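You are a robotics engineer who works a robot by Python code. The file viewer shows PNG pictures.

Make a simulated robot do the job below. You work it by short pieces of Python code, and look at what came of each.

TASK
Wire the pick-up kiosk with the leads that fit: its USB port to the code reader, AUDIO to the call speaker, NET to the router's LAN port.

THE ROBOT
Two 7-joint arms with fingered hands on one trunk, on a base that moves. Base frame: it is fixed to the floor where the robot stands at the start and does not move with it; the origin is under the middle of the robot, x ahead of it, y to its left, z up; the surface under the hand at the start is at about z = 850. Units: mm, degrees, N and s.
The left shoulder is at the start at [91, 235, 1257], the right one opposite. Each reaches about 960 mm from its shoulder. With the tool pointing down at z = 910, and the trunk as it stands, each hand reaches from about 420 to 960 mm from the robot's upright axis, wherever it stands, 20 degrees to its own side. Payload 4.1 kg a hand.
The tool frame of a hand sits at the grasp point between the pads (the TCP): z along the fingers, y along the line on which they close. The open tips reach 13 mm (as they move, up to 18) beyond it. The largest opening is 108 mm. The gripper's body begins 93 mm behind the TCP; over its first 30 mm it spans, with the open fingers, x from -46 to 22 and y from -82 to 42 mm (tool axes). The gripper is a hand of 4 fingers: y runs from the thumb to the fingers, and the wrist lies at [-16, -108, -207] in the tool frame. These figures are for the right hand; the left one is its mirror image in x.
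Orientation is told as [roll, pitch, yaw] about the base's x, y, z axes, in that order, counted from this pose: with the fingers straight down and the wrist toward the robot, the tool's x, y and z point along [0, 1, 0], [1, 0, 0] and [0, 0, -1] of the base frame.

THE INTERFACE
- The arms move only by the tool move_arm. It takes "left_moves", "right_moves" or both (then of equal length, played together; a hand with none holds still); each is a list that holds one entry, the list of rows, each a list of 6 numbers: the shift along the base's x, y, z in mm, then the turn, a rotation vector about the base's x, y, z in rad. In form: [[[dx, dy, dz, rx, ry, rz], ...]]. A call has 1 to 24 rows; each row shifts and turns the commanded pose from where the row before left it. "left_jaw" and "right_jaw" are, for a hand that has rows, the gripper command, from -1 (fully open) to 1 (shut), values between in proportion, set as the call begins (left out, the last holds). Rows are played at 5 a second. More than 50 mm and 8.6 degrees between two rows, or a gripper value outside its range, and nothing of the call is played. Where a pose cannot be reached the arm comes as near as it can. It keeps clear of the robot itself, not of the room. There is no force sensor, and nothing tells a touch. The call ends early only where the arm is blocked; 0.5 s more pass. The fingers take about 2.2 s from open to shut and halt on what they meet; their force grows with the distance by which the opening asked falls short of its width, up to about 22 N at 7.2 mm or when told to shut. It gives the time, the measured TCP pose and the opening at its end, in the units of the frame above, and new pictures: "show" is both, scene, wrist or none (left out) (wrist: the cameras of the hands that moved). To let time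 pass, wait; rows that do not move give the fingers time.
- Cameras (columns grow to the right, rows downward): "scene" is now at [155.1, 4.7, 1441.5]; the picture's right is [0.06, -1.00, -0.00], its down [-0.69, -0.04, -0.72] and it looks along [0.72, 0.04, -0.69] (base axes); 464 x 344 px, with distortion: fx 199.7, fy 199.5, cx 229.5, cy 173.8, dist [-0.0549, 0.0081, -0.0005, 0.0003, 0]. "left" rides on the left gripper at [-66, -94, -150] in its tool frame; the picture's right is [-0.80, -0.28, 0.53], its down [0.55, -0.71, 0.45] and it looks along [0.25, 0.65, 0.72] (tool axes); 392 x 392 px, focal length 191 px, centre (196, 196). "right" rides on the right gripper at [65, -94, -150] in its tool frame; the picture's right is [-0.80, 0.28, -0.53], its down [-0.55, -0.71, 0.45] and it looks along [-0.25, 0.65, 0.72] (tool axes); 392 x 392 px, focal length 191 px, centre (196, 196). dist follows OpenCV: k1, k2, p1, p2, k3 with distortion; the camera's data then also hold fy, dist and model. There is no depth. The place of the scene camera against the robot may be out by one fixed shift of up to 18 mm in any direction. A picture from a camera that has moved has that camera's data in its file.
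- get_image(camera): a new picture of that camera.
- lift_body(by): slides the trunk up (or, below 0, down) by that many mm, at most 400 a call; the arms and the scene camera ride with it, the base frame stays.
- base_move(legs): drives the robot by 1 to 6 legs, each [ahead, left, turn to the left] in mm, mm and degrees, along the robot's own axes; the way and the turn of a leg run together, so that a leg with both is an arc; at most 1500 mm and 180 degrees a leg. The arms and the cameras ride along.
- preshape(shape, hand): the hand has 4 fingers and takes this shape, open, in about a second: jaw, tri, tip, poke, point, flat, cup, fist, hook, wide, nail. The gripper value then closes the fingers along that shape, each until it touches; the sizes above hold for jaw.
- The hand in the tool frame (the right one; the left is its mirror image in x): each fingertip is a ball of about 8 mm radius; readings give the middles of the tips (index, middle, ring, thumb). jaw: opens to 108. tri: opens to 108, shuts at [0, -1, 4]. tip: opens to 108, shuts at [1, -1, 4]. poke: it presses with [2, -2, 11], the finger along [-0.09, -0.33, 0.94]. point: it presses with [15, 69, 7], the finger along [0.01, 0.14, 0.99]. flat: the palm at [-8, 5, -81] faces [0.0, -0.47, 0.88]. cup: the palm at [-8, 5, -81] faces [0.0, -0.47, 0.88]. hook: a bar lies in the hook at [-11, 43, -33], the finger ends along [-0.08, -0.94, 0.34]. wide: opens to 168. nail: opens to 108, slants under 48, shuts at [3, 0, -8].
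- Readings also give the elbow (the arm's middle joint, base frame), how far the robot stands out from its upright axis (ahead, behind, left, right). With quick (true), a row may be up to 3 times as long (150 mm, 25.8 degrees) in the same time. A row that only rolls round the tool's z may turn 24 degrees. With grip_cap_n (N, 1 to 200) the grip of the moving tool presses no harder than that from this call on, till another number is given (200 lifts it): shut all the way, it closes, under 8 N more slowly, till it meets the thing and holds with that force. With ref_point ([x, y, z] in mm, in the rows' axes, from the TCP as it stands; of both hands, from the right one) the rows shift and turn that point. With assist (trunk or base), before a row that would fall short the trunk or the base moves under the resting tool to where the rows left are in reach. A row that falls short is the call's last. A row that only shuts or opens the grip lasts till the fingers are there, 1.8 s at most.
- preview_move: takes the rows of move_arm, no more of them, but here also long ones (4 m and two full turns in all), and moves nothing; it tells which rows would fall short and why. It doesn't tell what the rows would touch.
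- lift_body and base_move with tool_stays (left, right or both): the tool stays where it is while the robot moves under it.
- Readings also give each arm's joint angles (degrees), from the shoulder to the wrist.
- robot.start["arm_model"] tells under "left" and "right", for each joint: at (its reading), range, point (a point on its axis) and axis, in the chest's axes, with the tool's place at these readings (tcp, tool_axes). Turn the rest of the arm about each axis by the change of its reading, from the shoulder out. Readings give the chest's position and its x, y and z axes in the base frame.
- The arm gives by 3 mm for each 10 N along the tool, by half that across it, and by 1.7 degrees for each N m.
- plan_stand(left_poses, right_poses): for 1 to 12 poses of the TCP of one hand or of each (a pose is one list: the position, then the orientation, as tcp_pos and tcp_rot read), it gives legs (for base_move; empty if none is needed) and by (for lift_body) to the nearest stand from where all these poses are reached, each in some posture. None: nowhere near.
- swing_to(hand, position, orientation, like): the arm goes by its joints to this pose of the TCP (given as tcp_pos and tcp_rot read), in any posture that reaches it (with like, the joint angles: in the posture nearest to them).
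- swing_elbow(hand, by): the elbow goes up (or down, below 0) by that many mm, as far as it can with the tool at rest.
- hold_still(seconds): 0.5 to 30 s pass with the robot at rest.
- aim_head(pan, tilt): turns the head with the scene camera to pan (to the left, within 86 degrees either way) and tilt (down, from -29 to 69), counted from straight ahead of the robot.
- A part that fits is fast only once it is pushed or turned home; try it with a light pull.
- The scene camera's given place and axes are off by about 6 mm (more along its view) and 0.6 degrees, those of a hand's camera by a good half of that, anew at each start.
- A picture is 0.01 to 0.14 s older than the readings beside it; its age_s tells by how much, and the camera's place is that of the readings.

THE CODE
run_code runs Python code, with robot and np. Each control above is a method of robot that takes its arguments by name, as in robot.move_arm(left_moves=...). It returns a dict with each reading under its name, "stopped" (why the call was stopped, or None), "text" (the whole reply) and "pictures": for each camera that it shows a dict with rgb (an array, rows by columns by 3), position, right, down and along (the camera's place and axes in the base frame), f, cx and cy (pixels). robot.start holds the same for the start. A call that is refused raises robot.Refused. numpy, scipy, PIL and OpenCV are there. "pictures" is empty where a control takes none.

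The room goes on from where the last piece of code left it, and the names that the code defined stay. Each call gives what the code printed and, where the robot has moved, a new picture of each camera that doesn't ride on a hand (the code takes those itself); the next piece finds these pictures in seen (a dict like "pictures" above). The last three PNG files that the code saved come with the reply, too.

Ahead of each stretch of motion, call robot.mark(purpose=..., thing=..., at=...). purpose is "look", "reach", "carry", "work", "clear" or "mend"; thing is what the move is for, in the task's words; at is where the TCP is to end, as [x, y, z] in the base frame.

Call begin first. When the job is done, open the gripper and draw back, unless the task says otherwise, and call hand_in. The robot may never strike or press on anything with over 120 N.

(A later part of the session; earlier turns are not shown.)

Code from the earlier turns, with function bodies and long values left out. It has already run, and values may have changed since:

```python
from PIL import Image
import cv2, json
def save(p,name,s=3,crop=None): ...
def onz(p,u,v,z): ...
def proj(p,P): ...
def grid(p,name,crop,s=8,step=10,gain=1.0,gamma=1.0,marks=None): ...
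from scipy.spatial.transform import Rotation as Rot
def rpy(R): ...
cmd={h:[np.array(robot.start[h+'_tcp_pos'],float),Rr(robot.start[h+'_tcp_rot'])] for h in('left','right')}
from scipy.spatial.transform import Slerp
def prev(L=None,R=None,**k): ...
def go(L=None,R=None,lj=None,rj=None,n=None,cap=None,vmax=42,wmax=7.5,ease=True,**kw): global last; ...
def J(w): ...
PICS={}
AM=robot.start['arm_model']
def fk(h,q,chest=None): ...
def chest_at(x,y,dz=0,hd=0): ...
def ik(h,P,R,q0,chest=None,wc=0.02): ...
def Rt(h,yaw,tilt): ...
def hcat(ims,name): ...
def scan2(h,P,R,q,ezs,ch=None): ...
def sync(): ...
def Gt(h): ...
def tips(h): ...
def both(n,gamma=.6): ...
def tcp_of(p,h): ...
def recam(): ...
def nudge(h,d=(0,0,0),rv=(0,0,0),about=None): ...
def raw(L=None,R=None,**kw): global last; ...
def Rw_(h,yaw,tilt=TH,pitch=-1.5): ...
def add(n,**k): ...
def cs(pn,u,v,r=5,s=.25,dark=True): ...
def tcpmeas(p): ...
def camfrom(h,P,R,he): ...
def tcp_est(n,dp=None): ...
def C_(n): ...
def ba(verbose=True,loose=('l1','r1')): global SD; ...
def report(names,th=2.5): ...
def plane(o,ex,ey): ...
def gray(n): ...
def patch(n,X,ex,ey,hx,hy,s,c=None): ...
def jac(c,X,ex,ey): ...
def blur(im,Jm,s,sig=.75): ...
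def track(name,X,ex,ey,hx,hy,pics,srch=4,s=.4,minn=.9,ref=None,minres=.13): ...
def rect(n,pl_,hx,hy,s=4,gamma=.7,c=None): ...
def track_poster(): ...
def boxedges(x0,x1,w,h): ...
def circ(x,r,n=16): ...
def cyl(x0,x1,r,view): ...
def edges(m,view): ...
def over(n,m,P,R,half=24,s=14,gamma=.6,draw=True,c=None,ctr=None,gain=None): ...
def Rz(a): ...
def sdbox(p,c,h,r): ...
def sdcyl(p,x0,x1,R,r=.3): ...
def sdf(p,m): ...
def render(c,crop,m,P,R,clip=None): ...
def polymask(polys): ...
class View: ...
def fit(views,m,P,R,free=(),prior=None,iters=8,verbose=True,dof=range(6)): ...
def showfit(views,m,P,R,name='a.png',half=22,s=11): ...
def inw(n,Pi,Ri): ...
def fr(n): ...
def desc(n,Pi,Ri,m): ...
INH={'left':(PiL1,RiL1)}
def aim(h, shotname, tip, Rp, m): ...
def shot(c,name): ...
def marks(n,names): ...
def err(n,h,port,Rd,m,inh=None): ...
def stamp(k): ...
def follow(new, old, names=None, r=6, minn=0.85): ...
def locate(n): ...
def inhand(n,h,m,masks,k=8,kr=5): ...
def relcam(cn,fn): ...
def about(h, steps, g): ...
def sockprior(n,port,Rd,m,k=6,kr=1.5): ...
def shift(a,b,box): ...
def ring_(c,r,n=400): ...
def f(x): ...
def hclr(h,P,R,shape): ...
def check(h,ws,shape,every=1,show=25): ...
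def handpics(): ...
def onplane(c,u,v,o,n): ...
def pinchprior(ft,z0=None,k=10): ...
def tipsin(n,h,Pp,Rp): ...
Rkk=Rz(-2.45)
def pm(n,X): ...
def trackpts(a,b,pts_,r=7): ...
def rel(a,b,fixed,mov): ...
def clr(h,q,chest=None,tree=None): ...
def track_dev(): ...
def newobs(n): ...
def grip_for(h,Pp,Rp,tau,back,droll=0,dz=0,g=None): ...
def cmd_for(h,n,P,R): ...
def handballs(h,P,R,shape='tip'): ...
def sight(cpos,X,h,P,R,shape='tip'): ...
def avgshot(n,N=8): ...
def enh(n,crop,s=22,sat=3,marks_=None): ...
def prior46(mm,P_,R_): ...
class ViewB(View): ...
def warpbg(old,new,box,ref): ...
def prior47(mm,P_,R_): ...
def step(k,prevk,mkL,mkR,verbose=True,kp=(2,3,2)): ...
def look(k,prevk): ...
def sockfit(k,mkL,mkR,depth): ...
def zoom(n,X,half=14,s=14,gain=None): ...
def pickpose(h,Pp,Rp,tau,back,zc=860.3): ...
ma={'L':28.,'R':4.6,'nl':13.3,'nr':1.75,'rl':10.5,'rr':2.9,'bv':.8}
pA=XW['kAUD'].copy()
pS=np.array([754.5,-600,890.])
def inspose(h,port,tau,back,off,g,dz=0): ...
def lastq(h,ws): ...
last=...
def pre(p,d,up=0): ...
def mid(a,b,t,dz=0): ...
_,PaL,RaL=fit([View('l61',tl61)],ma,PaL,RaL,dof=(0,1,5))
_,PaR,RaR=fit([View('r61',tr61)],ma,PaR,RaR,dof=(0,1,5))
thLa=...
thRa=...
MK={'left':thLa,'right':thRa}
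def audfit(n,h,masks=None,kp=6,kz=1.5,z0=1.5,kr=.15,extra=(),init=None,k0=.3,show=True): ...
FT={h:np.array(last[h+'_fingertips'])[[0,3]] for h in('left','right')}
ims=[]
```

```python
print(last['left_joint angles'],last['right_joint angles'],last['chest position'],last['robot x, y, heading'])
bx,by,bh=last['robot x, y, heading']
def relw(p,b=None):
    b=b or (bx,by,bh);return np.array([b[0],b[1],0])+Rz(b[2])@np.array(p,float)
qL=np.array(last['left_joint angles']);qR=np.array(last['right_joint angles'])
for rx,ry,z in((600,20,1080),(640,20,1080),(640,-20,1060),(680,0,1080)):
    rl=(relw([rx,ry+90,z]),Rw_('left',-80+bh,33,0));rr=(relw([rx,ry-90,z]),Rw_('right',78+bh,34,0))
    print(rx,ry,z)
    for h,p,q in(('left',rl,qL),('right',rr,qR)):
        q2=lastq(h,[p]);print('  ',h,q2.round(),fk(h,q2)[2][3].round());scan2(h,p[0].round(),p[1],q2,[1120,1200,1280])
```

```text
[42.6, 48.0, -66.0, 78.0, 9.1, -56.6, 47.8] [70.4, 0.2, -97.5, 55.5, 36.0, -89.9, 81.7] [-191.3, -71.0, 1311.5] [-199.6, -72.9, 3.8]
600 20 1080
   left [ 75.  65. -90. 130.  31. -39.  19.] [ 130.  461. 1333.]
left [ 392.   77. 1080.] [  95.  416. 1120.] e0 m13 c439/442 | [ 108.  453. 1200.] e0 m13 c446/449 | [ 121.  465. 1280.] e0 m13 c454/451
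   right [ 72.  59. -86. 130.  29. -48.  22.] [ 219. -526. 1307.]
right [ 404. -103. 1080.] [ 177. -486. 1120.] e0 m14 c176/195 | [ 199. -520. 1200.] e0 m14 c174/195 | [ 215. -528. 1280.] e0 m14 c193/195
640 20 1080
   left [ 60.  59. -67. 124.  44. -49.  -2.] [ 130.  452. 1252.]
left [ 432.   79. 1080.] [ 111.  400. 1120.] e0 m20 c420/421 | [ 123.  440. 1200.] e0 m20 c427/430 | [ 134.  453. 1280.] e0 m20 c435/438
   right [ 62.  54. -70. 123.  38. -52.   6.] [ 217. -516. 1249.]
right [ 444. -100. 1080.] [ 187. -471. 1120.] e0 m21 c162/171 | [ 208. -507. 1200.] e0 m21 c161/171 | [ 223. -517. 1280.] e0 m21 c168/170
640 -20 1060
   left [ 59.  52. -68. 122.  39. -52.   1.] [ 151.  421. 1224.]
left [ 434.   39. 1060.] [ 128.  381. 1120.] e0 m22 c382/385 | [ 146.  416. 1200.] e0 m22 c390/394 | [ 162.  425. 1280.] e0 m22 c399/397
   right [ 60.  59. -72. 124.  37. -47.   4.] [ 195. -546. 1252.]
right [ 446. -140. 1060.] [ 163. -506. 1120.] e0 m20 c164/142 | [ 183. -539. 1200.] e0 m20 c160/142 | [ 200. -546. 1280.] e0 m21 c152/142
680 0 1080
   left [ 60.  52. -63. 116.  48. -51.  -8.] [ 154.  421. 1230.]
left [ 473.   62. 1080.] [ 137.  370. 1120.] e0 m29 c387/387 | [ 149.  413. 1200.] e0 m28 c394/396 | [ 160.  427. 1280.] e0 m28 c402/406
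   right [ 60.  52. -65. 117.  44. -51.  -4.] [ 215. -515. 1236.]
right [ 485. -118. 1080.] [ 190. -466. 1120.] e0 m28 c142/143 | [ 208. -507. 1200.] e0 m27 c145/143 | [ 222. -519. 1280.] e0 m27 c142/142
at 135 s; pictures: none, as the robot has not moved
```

```python
rl=(relw([640,100,1080]),Rw_('left',-84+bh,33,-2));rr=(relw([640,-80,1080]),Rw_('right',82+bh,34,-2))
def blend(a,b,t): return Slerp([0,1],Rot.from_matrix([a,b]))(t).as_matrix()
L0,R0_=cmd['left'][1],cmd['right'][1]
wsL=[(np.array([523,370,915.]),L0),(np.array([505,295,1000.]),blend(L0,rl[1],.25)),(np.array([468,175,1060.]),blend(L0,rl[1],.65)),rl]
wsR=[(np.array([492,-1,915.]),R0_),(np.array([480,-18,1000.]),blend(R0_,rr[1],.25)),(np.array([460,-55,1060.]),blend(R0_,rr[1],.65)),rr]
check('left',wsL,'nail',every=2);check('right',wsR,'nail',every=2)
r=prev(L=wsL,R=wsR,vmax=30,wmax=6)
assert 'every row is in reach' in r['text']
go(L=wsL,R=wsR,vmax=30,wmax=6,cap=13)
print(last['left_elbow'],last['right_elbow'],last['left_fingertips'],last['right_fingertips'])
stamp('67');avgshot('l67',4);avgshot('r67',4)
hcat([over(h[0]+'67',ma,*inw(h[0]+'67',*INH[h]),26,14) for h in('left','right')],'a.png')
hcat([cv2.resize(PICS['l67']['rgb'],None,fx=2.2,fy=2.2,interpolation=cv2.INTER_CUBIC),cv2.resize(PICS['r67']['rgb'],None,fx=2.2,fy=2.2,interpolation=cv2.INTER_CUBIC)],'b.png')
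```

```text
0 [525. 379. 887.] e 0 m 55 lid 501 ez [  99.  424. 1135.] {}
2 [517. 342. 958.] e 0 m 49 lid 488 ez [  98.  452. 1179.] {}
4 [ 502.  283. 1008.] e 0 m 38 lid 475 ez [  97.  467. 1214.] {}
6 [ 485.  226. 1041.] e 0 m 30 lid 467 ez [  97.  472. 1230.] {}
8 [ 466.  169. 1062.] e 0 m 25 lid 458 ez [ 103.  471. 1240.] {}
10 [ 447.  111. 1075.] e 0 m 21 lid 446 ez [ 116.  463. 1253.] {}
12 [ 432.   69. 1080.] e 0 m 20 lid 433 ez [ 129.  452. 1250.] {}
0 [494.  -2. 887.] e 0 m 25 lid 165 ez [ 251. -177. 1199.] {}
2 [488.  -5. 954.] e 0 m 28 lid 181 ez [ 282. -210. 1282.] {}
4 [ 480.  -18. 1001.] e 0 m 30 lid 178 ez [ 294. -270. 1317.] {}
6 [ 472.  -31. 1031.] e 0 m 34 lid 163 ez [ 293. -334. 1309.] {}
8 [ 464.  -46. 1052.] e 0 m 31 lid 154 ez [ 278. -397. 1280.] {}
10 [ 456.  -65. 1066.] e 0 m 26 lid 152 ez [ 253. -452. 1249.] {}
12 [ 449.  -90. 1076.] e 0 m 22 lid 164 ez [ 225. -502. 1243.] {}
14 [ 444. -110. 1080.] e 0 m 21 lid 156 ez [ 207. -534. 1260.] {}
18 every row is in reach
left fingertips at the last pose, as now bent (base frame): [[427.0, 57.0, 1086.0], [407.0, 70.0, 1135.0], [417.0, 75.0, 1151.0], [424.0, 78.0, 1087.0]]
right fingertips at the last pose, as now bent (base frame): [[437.0, -100.0, 1087.0], [416.0, -115.0, 1137.0], [426.0, -119.0, 1153.0], [435.0, -122.0, 1087.0]]
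left n 18 pos [ 430.1   68.3 1079.3] rot [33.1, -1.9, -80.4] err [-2.3 -1.  -0.7] [ 0.1 -0.1 -0.2] w 0.0
right n 18 pos [ 442.8 -111.6 1080.4] rot [-34.0, -2.2, 85.6] err [-1.5 -1.3  0.4] [ 0.2 -0.  -0.2] w 0.0
[126.7, 457.5, 1280.6] [220.2, -524.4, 1361.6] [[-3.5, 5.6, -7.6], [8.4, -1.9, -62.3], [27.6, -4.9, -71.0], [-2.7, -5.5, -9.4]] [[2.8, 5.1, -8.0], [-8.8, -1.5, -64.0], [-27.4, -4.6, -70.9], [3.3, -3.7, -9.8]]
at 140 s; pictures: scene, a.png, b.png
```

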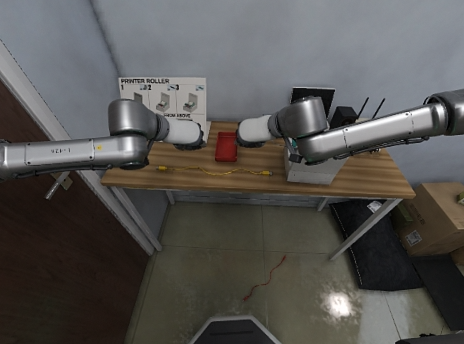

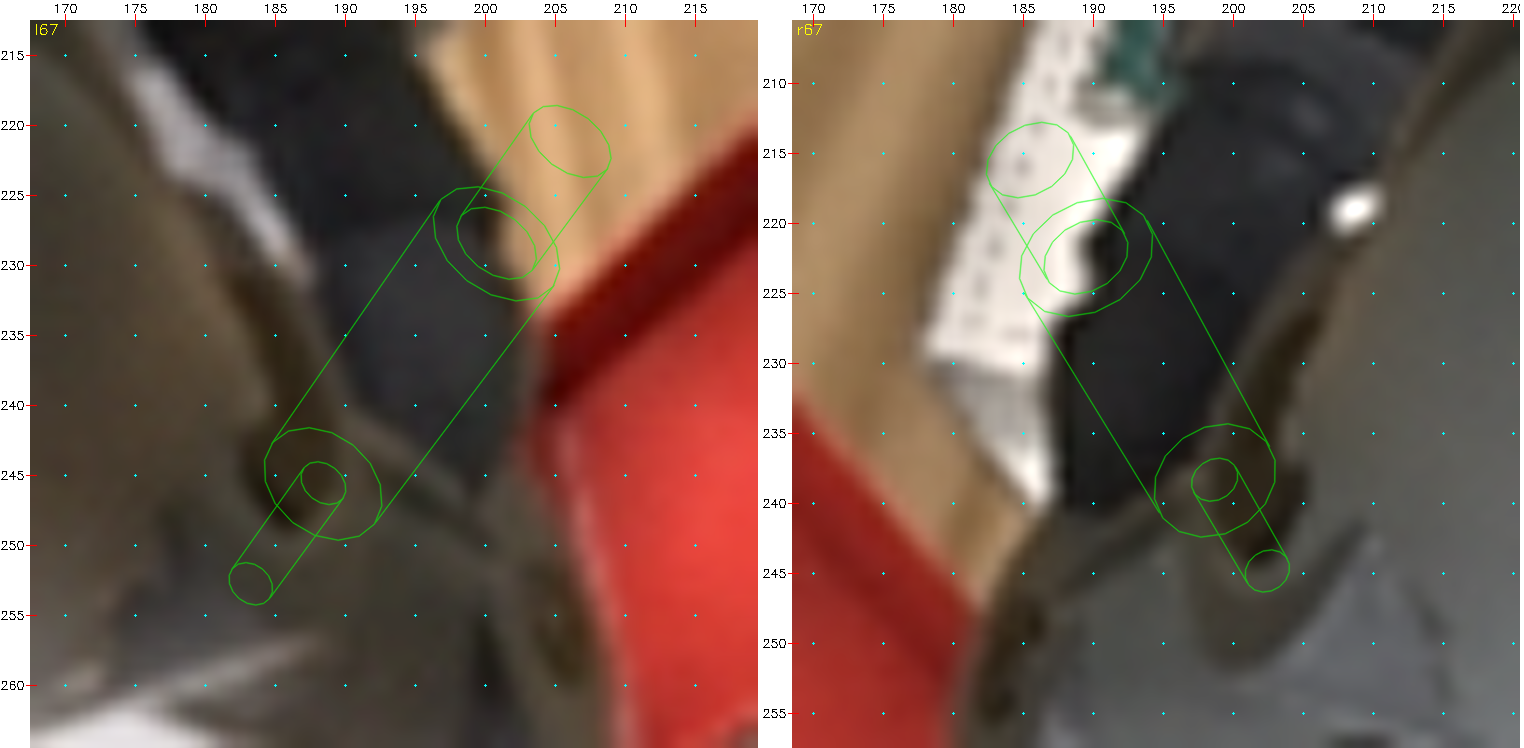

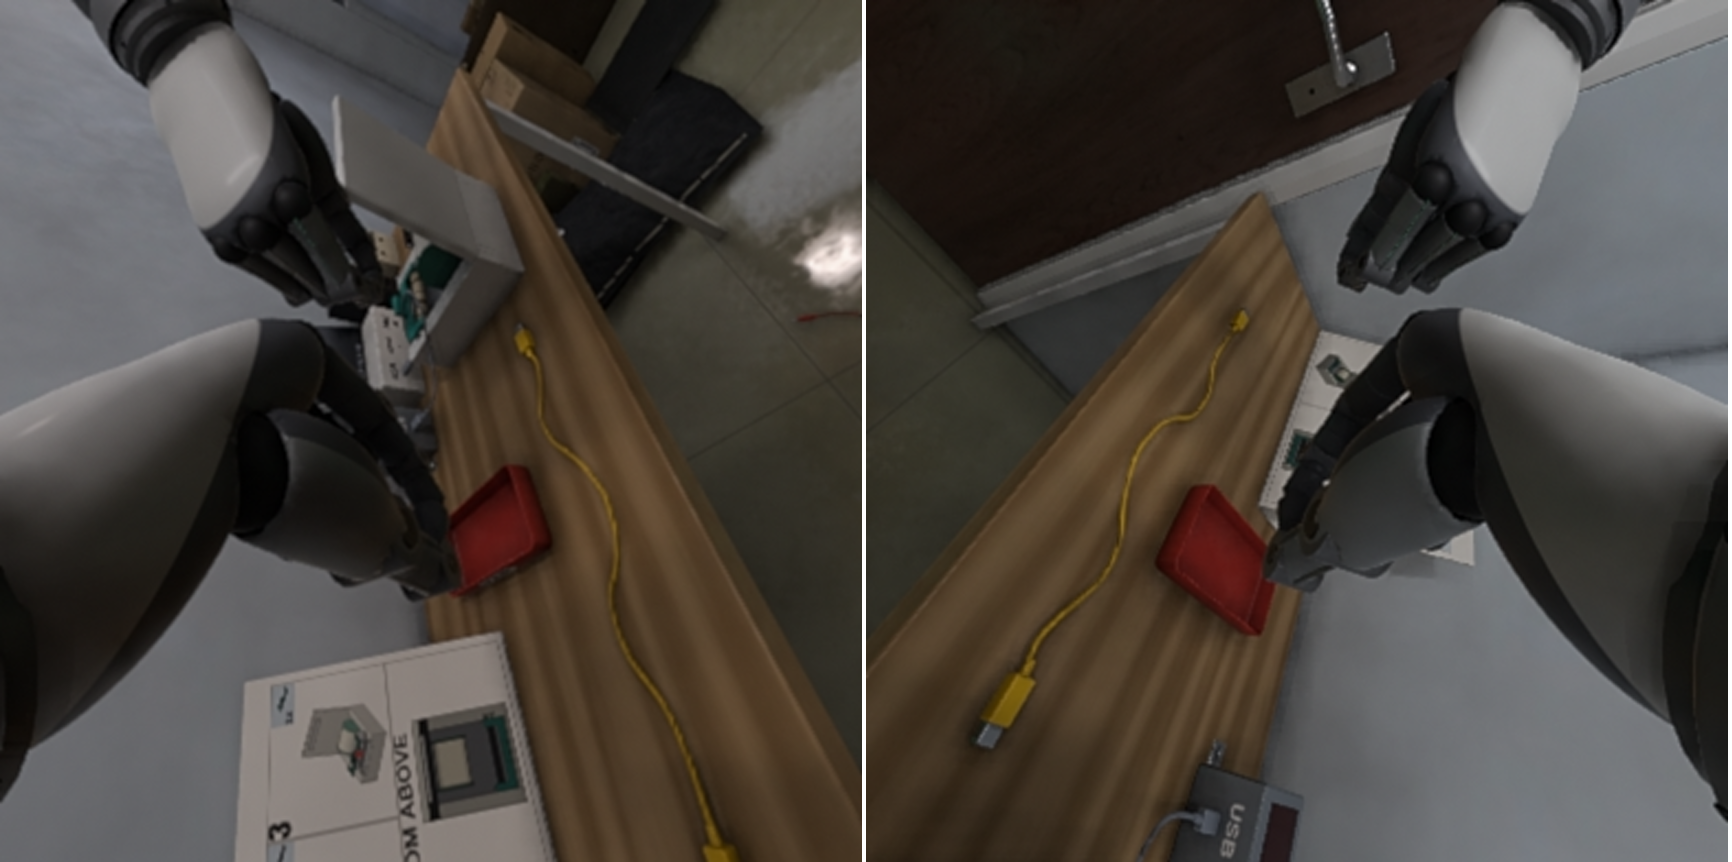

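```python
ims=[robot.get_image(camera='scene')['pictures']['scene'] for i in range(5)]
s=dict(ims[0]);s['rgb']=np.mean([i['rgb'] for i in ims],0).round().astype(np.uint8);PICS['s67']=s
grid(s,'a.png',(205,235,325,325),10,5,gain=1.5)
for uv in((286,257),(245,301)):print(onz(s,*uv,4))
tl,tr=tips('left'),tips('right')
u=proj(C_('l67'),tr).mean(0).astype(int);v=proj(C_('r67'),tl).mean(0).astype(int)
hcat([grid(PICS['l67'],None,(u[0]-30,u[1]-35,u[0]+22,u[1]+20),14,5,gain=2.6,gamma=.8,marks=proj(C_('l67'),tr)),grid(PICS['r67'],None,(v[0]-22,v[1]-35,v[0]+30,v[1]+20),14,5,gain=2.6,gamma=.8,marks=proj(C_('r67'),tl))],'b.png')
hcat([grid(PICS['l60'],None,(160,165,235,330),5,5,gain=2.6,gamma=.8),grid(PICS['r60'],None,(155,165,230,330),5,5,gain=2.6,gamma=.8),grid(PICS['l61'],None,(165,195,225,300),8,5,gain=2.8,gamma=.8)],'c.png')
```

```text
[ 469.2 -480.5    4. ]
[ 181.5 -166.9    4. ]
at 140 s; pictures: a.png, b.png, c.png
```

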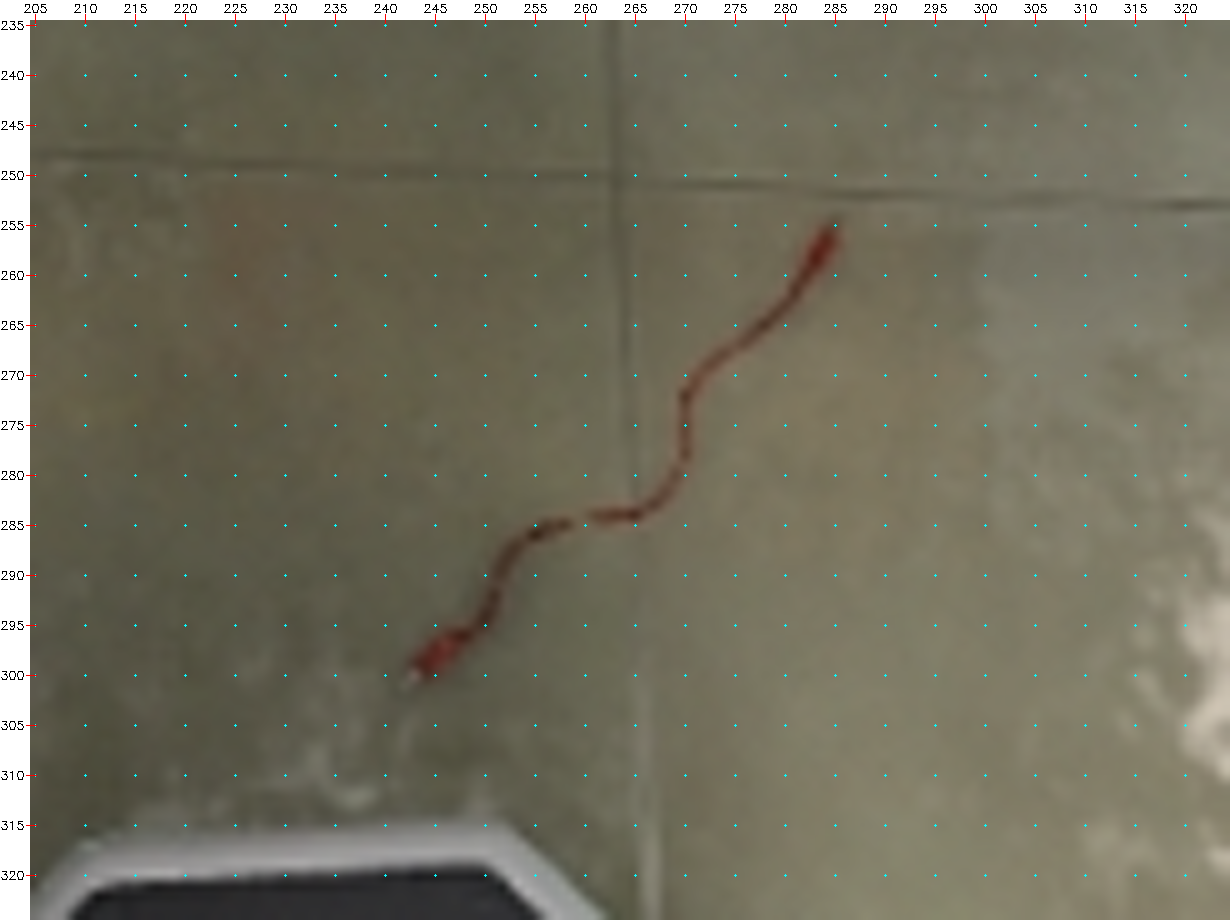

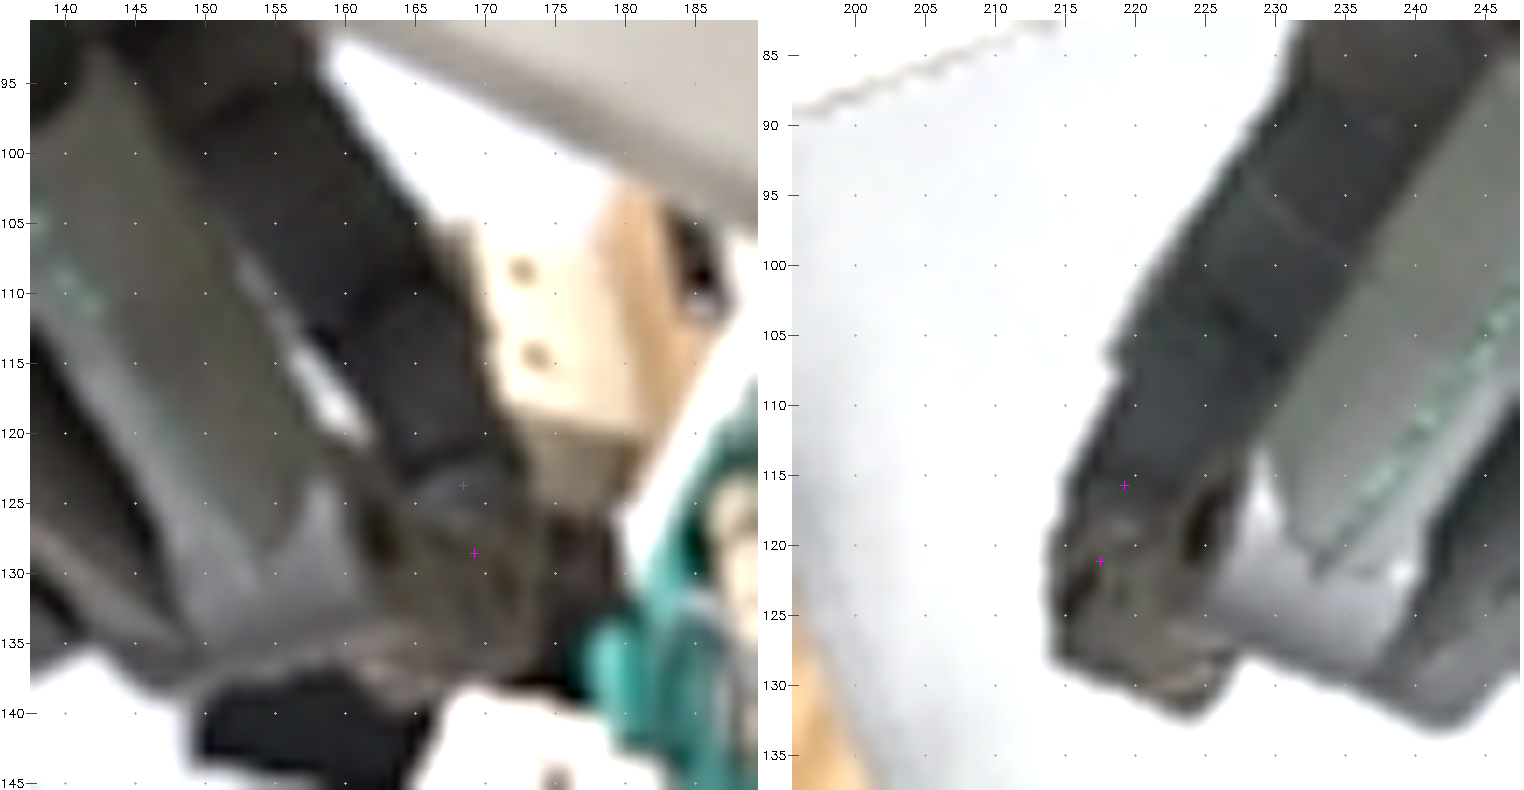

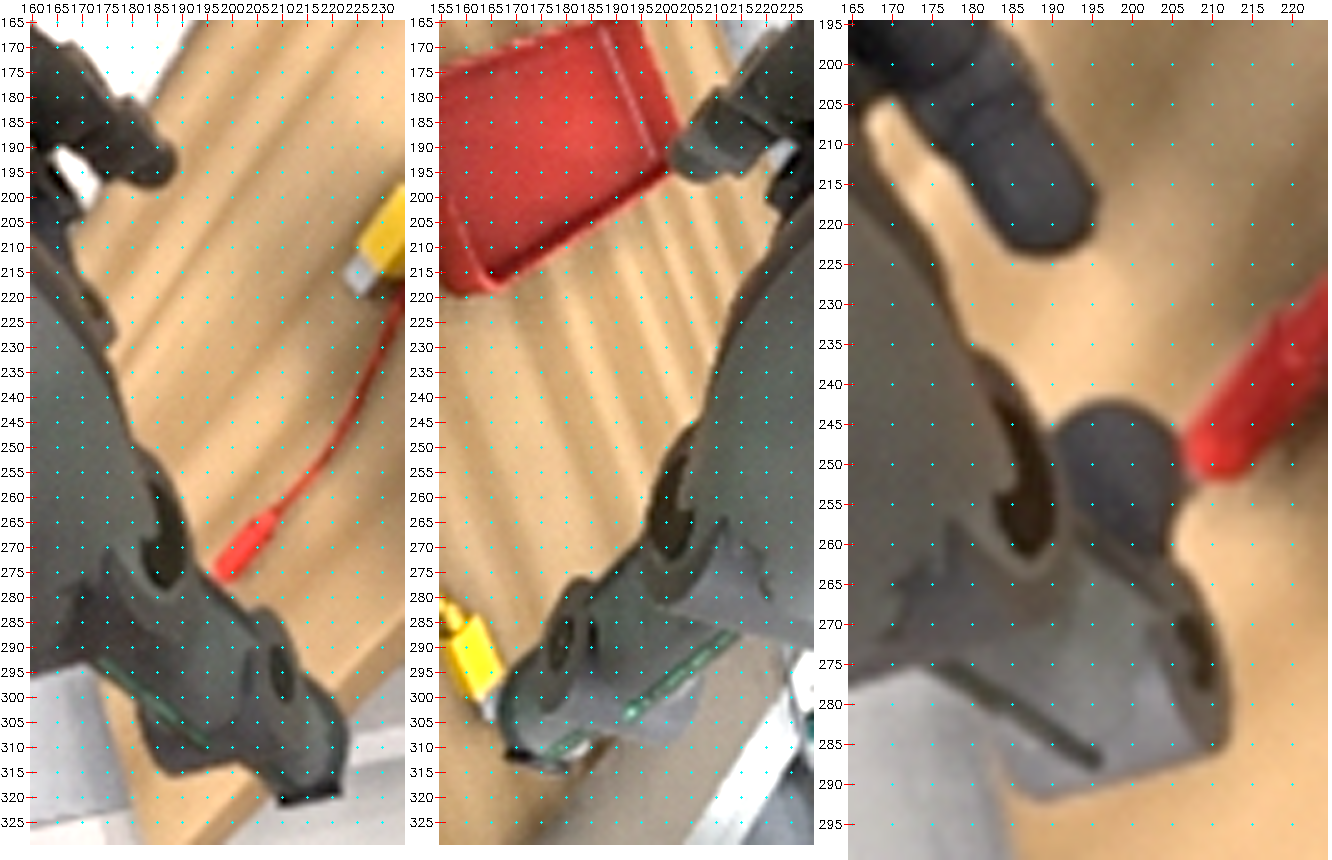

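```python
def revpose(h,Pp,Rp,tau,back,dz=0,g=None):
    # nose toward the index side of the hand (no curled fingers there); tau = lean back over the cord
    R=Rp@Rt(h,-90 if h=='right' else 90,-tau);g=Gt(h) if g is None else g
    return Pp+Rp@np.array([-back,0,dz])-R@g,R
rng=np.random.default_rng(0)
def ikbest(h,P,R,ch,N=14):
    rg=np.array(AM[h]['range']);out=[]
    for i in range(N):
        q0=rg[:,0]+(rg[:,1]-rg[:,0])*(.2+.6*rng.random(7));q,e,mg=ik(h,P,R,q0,ch,wc=0.001)
        if e<1 and not any(np.abs(q-o[1]).max()<15 for o in out):out.append((mg,q))
    return sorted(out,key=lambda t:-t[0])
for h in('right','left'):
    for nm,port in(('A',pA),('S',pS)):
        p=revpose(h,port,Rkk,0,19,2);print(h,nm,p[0].round(),rpy(p[1]).round(),{a:b for a,b in hclr(h,*p,'nail').items() if b[0]<40})
for h,sts in(('right',((92,-100,0,180),(92,-100,-30,180),(150,-250,0,180),(150,50,-35,180),(150,-250,0,70))),('left',((92,-650,0,180),(92,-750,30,180),(150,-850,35,180),(150,-650,0,70)))):
    for bx_,by_,hd,dz in sts:
        ch=chest_at(bx_,by_,dz,hd);print(h,bx_,by_,hd,dz)
        for nm,port in(('A',pA),('S',pS)):
            p=revpose(h,port,Rkk,0,19,2)
            for mg,q in ikbest(h,*p,ch,8)[:2]:print('    ',nm,'m',round(mg),q.round(),'elbow',fk(h,q,ch)[2][3].round(),'lid',min(clr(h,q,ch)))
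```

```text
right A [ 740. -431.  884.] [  0.   0. -92.] {'kiosk': (2, 2), 'printer': (34, 6)}
right S [ 734. -599.  884.] [  0.   0. -92.] {'kiosk': (17, 5), 'speaker': (-3, 12), 'roller': (37, 6)}
left A [ 740. -431.  884.] [ 0.  0. 88.] {'kiosk': (2, 2), 'printer': (32, 6)}
left S [ 734. -599.  884.] [ 0.  0. 88.] {'kiosk': (25, 2), 'speaker': (-3, 12), 'router': (32, 5)}
right 92 -100 0 180
     A m 39 [  66.   34. -101.   51. -112.   76.  -45.] elbow [ 523. -460. 1313.] lid 153
     A m 19 [  31.   -4.   25.   72.  130.   91. -104.] elbow [ 387. -303. 1110.] lid -49
     S m 26 [ 30.  28. -26.  57.   3. -89. 109.] elbow [ 389. -486. 1146.] lid -25
     S m 23 [  38.   -0.   56.   68.  122.   72. -123.] elbow [ 420. -334. 1132.] lid -49
right 92 -100 -30 180
right 150 -250 0 180
     A m 10 [ 24. -13.   7.  80. 129. 103. -93.] elbow [ 394. -396. 1091.] lid -49
     A m 10 [  26.   -8.  -16.   63.  -32. -105.  114.] elbow [ 407. -414. 1093.] lid -47
     S m 38 [  66.   42. -104.   68. -115.   77.  -34.] elbow [ 566. -658. 1332.] lid 203
     S m 20 [ 22.  -3.   5.  70. -40. -94.  94.] elbow [ 390. -458. 1079.] lid -49
right 150 50 -35 180
right 150 -250 0 70
     A m 3 [  28.  -17.   -2.   76.  -50. -112.   95.] elbow [ 410. -361. 1001.] lid -50
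     A m 3 [  27.  -18.    9.   96.  119.  112. -109.] elbow [ 401. -363.  996.] lid -49
     S m 32 [  77.   51. -106.   82. -109.   83.  -33.] elbow [ 566. -687. 1308.] lid 191
     S m 13 [  27.  -10.   15.   83.  -52. -101.   77.] elbow [ 415. -416.  987.] lid -48
left 92 -650 0 180
     A m 18 [ 33.  -4. -13.  54. -29. -97. 109.] elbow [ 393. -467. 1117.] lid -30
     A m 14 [ 32.  -9.  15.  70. 130.  94. -98.] elbow [ 382. -486. 1113.] lid -21
     S m 23 [  71.   -0. -100.   25. -109.   85.  -44.] elbow [ 517. -515. 1278.] lid 127
     S m 8 [ 43. -15.   3.  48. 136. 100. -76.] elbow [ 422. -542. 1164.] lid 42
left 92 -750 30 180
left 150 -850 35 180
     A m 17 [ 64.  -6. -98.  28.  50. -71. 121.] elbow [ 410. -536. 1238.] lid 55
     A m 8 [ 56. -15.  11.  27. 132.  72. -96.] elbow [ 404. -555. 1224.] lid 55
     S m 5 [  65.  -18. -103.   32.   53.  -81.  133.] elbow [ 418. -616. 1240.] lid 133
     S m 0 [ 58. -23. -18.  21. 152.  81. -78.] elbow [ 417. -625. 1239.] lid 136
left 150 -650 0 70
     A m 30 [  83.   36. -109.   79. -103.   85.  -27.] elbow [ 610. -310. 1306.] lid 150
     A m 7 [  26.  -14.   -1.   81.  -50. -108.   87.] elbow [ 402. -518.  990.] lid 10
     S m 25 [  85.   14. -108.   64.  -95.   90.  -24.] elbow [ 621. -452. 1282.] lid 136
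     S m 0 [  66.   18.  -84.   88.   62. -114.  172.] elbow [ 591. -396. 1172.] lid 47
at 140 s; pictures: none, as the robot has not moved
```

```python
A0,A1=onz(s,243.2,300.2,4.6),onz(s,247.2,296.6,4.6);print(A0,A1,np.degrees(np.arctan2(*(A0-A1)[1::-1])))
B0,B1=onz(s,284.6,255.5,4.6),onz(s,282.6,259.5,4.6);print(B0,B1,np.degrees(np.arctan2(*(B0-B1)[1::-1])))
PA=A0.copy();RA=Rz(np.degrees(np.arctan2(*(A0-A1)[1::-1])))
pF=revpose('right',PA,RA,0,16,3);print(pF[0],rpy(pF[1]))
qR=np.array(last['right_joint angles'])
for st_ in((-300,-110,4,-530),(-300,-110,4,-620),(-330,-100,4,-580)):
    ch=chest_at(st_[0],st_[1],st_[3],st_[2]);print(st_)
    for z in(0,120,300):
        q2,e,mg=ik('right',pF[0]+[0,0,z],pF[1],np.array([30,30,-50,80,30,-50,10.]),ch);print('  ',z,'e',round(e),'m',round(mg),q2.round(),'elbow',fk('right',q2,ch)[2][3].round(),'wrist',fk('right',q2,ch)[2][5].round())
print(robot.plan_stand(right_poses=[list(pF[0])+list(rpy(pF[1]))])['text'][:600])
```

```text
[ 185.9 -155.3    4.6] [ 207.2 -182.2    4.6] 128.32494139273365
[ 480.1 -471.7    4.6] [ 450.7 -452.2    4.6] -33.48382956352264
[ 196.7 -169.    -0.9] [ 0.   0.  38.3]
(-300, -110, 4, -530)
   0 e 0 m 43 [ 10.  20. -56.  74.   4. -30.  27.] elbow [-114. -440.  355.] wrist [ 122. -249.  206.]
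   120 e 0 m 44 [ 11.  29. -55. 100.   8. -49.  29.] elbow [-107. -494.  376.] wrist [ 122. -249.  326.]
   300 e 0 m 17 [ 17.  33. -47. 127.  18. -77.  30.] elbow [ -64. -514.  402.] wrist [ 122. -249.  506.]
(-300, -110, 4, -620)
   0 e 0 m 49 [ 11.  27. -56.  95.   7. -45.  29.] elbow [-110. -484.  281.] wrist [ 122. -249.  206.]
   120 e 0 m 29 [ 16.  35. -56. 115.  12. -61.  34.] elbow [ -75. -525.  314.] wrist [ 122. -249.  326.]
   300 e 0 m 8 [ 23.  31. -41. 136.  26. -92.  32.] elbow [ -22. -500.  327.] wrist [ 122. -249.  506.]
(-330, -100, 4, -580)
   0 e 0 m 47 [ 13.  24. -54.  83.  11. -37.  24.] elbow [-125. -453.  318.] wrist [ 122. -249.  206.]
   120 e 0 m 38 [ 16.  32. -54. 106.  15. -54.  29.] elbow [-104. -501.  347.] wrist [ 122. -249.  326.]
   300 e 0 m 15 [ 22.  34. -42. 129.  26. -82.  29.] elbow [ -59. -504.  371.] wrist [ 122. -249.  506.]
legs: [[0.0, 75.0, 0.0]]
by: -600.0
at 140 s; pictures: scene
```

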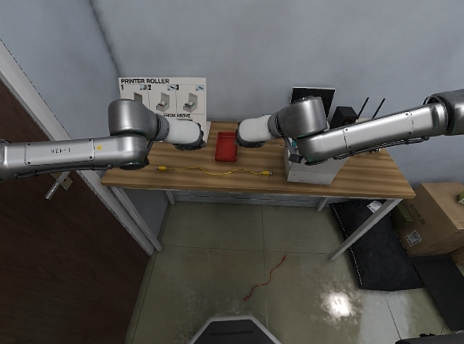

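```python
robot.mark(purpose='mend',thing='audio lead on the floor',at=pF[0].round().tolist())
last=robot.base_move(legs=[[-112,-25,0]]);print(last['stopped'],last['robot x, y, heading'],last['left_elbow'],last['left_tcp_pos'],last['right_tcp_pos'])
assert not last['stopped'] and last['left_tcp_pos'][0]<350
for d in(-300,-280):
    last=robot.lift_body(by=d);print(last['stopped'],last['chest position'],last['left_elbow'])
    assert not last['stopped']
sync();stamp('68')
ims=[robot.get_image(camera='scene')['pictures']['scene'] for i in range(4)]
s=dict(ims[0]);s['rgb']=np.mean([i['rgb'] for i in ims],0).round().astype(np.uint8);PICS['s68']=s
save(s,'a.png',3)
hcat([cv2.resize(PICS['l68']['rgb'],None,fx=2.2,fy=2.2,interpolation=cv2.INTER_CUBIC),cv2.resize(PICS['r68']['rgb'],None,fx=2.2,fy=2.2,interpolation=cv2.INTER_CUBIC)],'b.png')
```

```text
None [-311.2, -105.2, 3.5] [19.4, 424.7, 1284.2] [322.4, 35.9, 1079.8] [334.3, -144.0, 1080.1]
None [-302.6, -105.8, 1012.3] [19.4, 421.8, 984.4]
None [-304.4, -105.1, 731.2] [19.8, 422.0, 702.4]
at 151 s; pictures: scene, a.png, b.png
```

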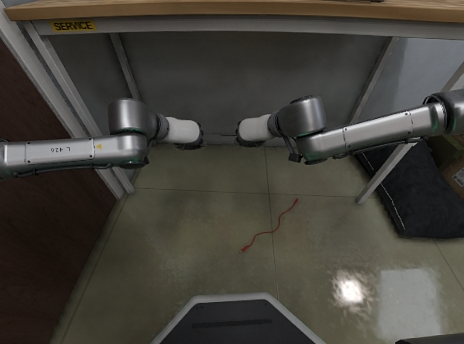

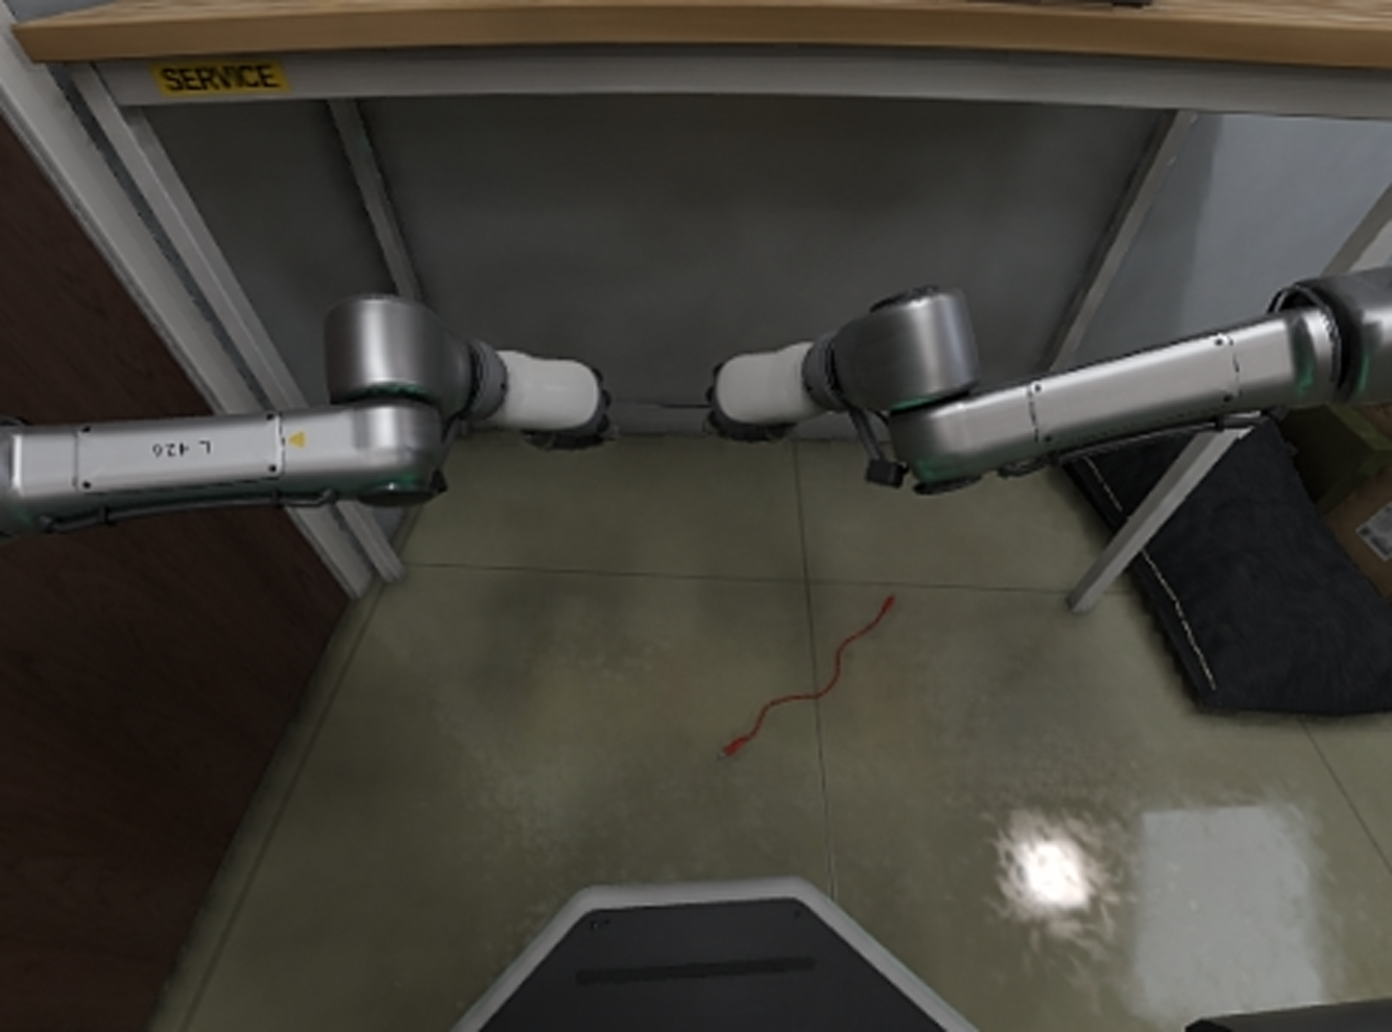

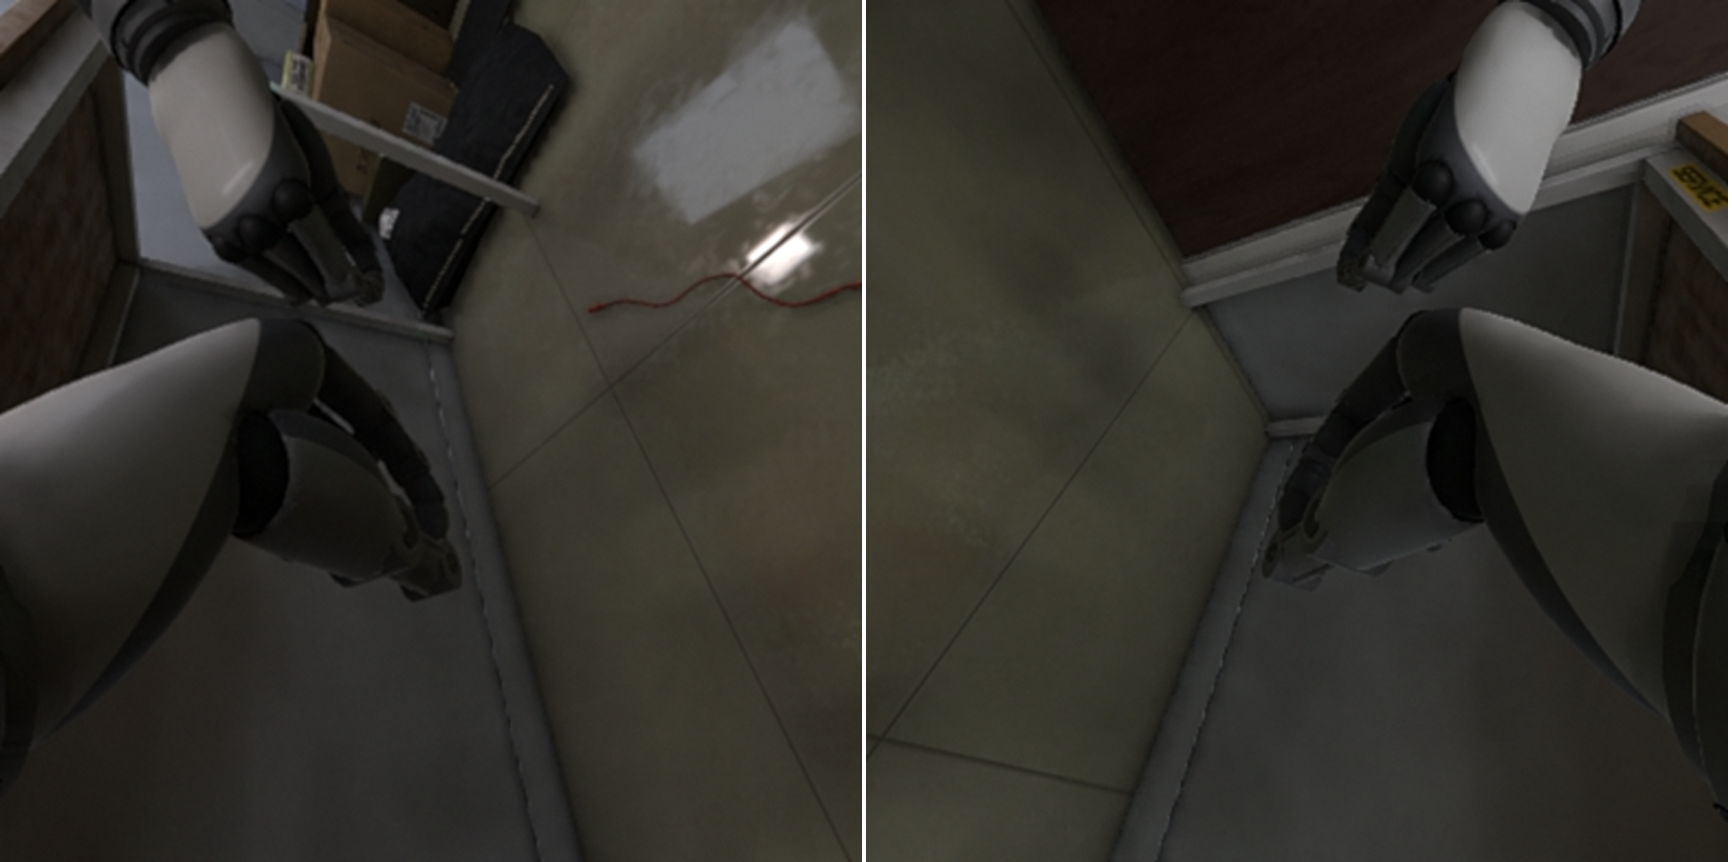

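```python
A0,A1=onz(s,241.6,250.6,4.6),onz(s,247.6,246.4,4.6);yA=np.degrees(np.arctan2(*(A0-A1)[1::-1]));print(A0,A1,yA)
PA=A0.copy();RA=Rz(yA)
pF=revpose('right',PA,RA,0,16,3)
a=(pF[0]+[0,0,70],pF[1])
wsR=[(np.array([270,-170,280.]),blend(cmd['right'][1],a[1],.6)),a]
r=prev(R=wsR+[pF])
assert 'every row is in reach' in r['text']
robot.mark(purpose='mend',thing='audio lead on the floor',at=pF[0].round().tolist())
go(R=wsR,rj=J(20),cap=5)
print(last['right_elbow'],last['right_joint angles'])
stamp('69');avgshot('r69',3)
hcat([cv2.resize(PICS['r69']['rgb'],None,fx=2.2,fy=2.2,interpolation=cv2.INTER_CUBIC),over('r69',ma,PA,RA,34,12)],'a.png')
```

```text
[ 185.9 -152.9    4.6] [ 206.1 -181.5    4.6] 125.18070272309217
14 every row is in reach
right fingertips at the last pose, as now bent (base frame): [[198.0, -162.0, 7.0], [199.0, -176.0, 63.0], [207.0, -192.0, 70.0], [189.0, -168.0, 9.0]]
right n 12 pos [ 194.4 -167.1   69.6] rot [-0.4, 0.2, 35.6] err [-1.6  0.1  0.5] [-0.4 -0.1  0.4] w 20.4
[-32.9, -501.6, 433.9] [25.8, 33.6, -81.2, 84.9, -5.4, -35.1, 66.7]
at 154 s; pictures: scene, a.png
```

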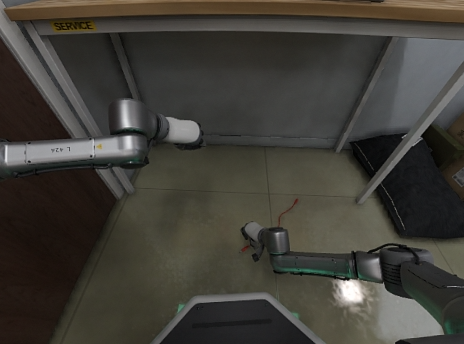

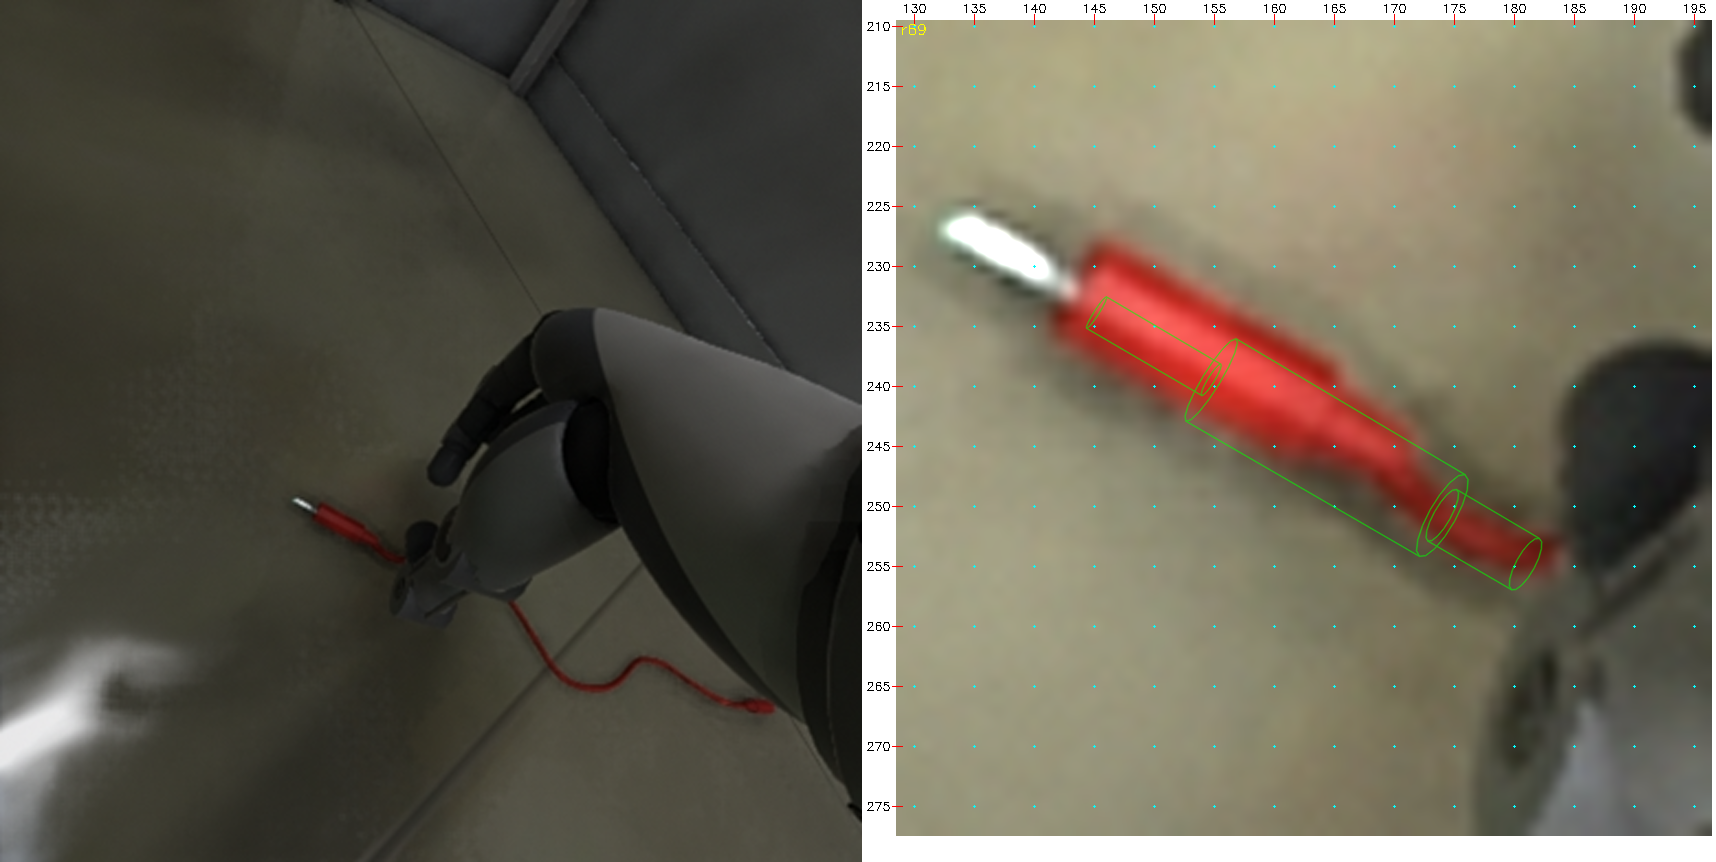

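```python
c=C_('r69');A0=onz(c,143.8,232,4.6);A1=onz(c,164,242,4.6);yA=np.degrees(np.arctan2(*(A0-A1)[1::-1]))
ma2,PA,RA=fit([View('r69')],ma,A0,Rz(yA),dof=(0,1,5),free=('L','R','nl','nr'),iters=12)
pF=revpose('right',PA,RA,0,16,2.3);cF=cmd_for('right','r69',*pF)
go(R=[(cF[0]+[0,0,18],cF[1])],n=3)
stamp('70');avgshot('r70',3)
th70=[[(184,243),(187,238),(193,236),(200,238),(210,238),(210,280),(177,280),(180,262),(184.5,256)]]
v=[View('r69'),View('r70',th70)]
ma2,PA,RA=fit(v,ma,PA,RA,dof=(0,1,2,5),free=('L','R','nl','nr'),iters=12)
showfit(v,ma2,PA,RA,half=28,s=10);tipsin('r70','right',PA,RA)
```

```text
it 8 P [176.89, -138.44, 4.6] rpy [0.0, 0.0, 127.9] {'L': np.float64(27.9), 'R': np.float64(4.67), 'nl': np.float64(13.04), 'nr': np.float64(1.29)} sd [0.05, 0.05, 0.04, 0.13, 0.05, 0.11, 0.07]
right n 3 pos [ 187.9 -153.1   15.6] rot [0.5, -0.1, 37.5] err [-2.  -0.8 -0.8] [ 0.1  0.1 -0. ] w 20.4
it 11 P [176.37, -139.06, 5.45] rpy [0.0, 0.0, 128.5] {'L': np.float64(27.35), 'R': np.float64(5.0), 'nl': np.float64(13.0), 'nr': np.float64(1.21)} sd [0.06, 0.08, 0.14, 0.02, 0.11, 0.04, 0.06, 0.03]
ft [[2.4, 18.4, -6.8], [0.8, -17.7, -9.4]] in plug frame [[-15.3, -19.7, 16.8], [-16.3, 16.4, 19.3]]
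at 155 s; pictures: scene, a.png
```

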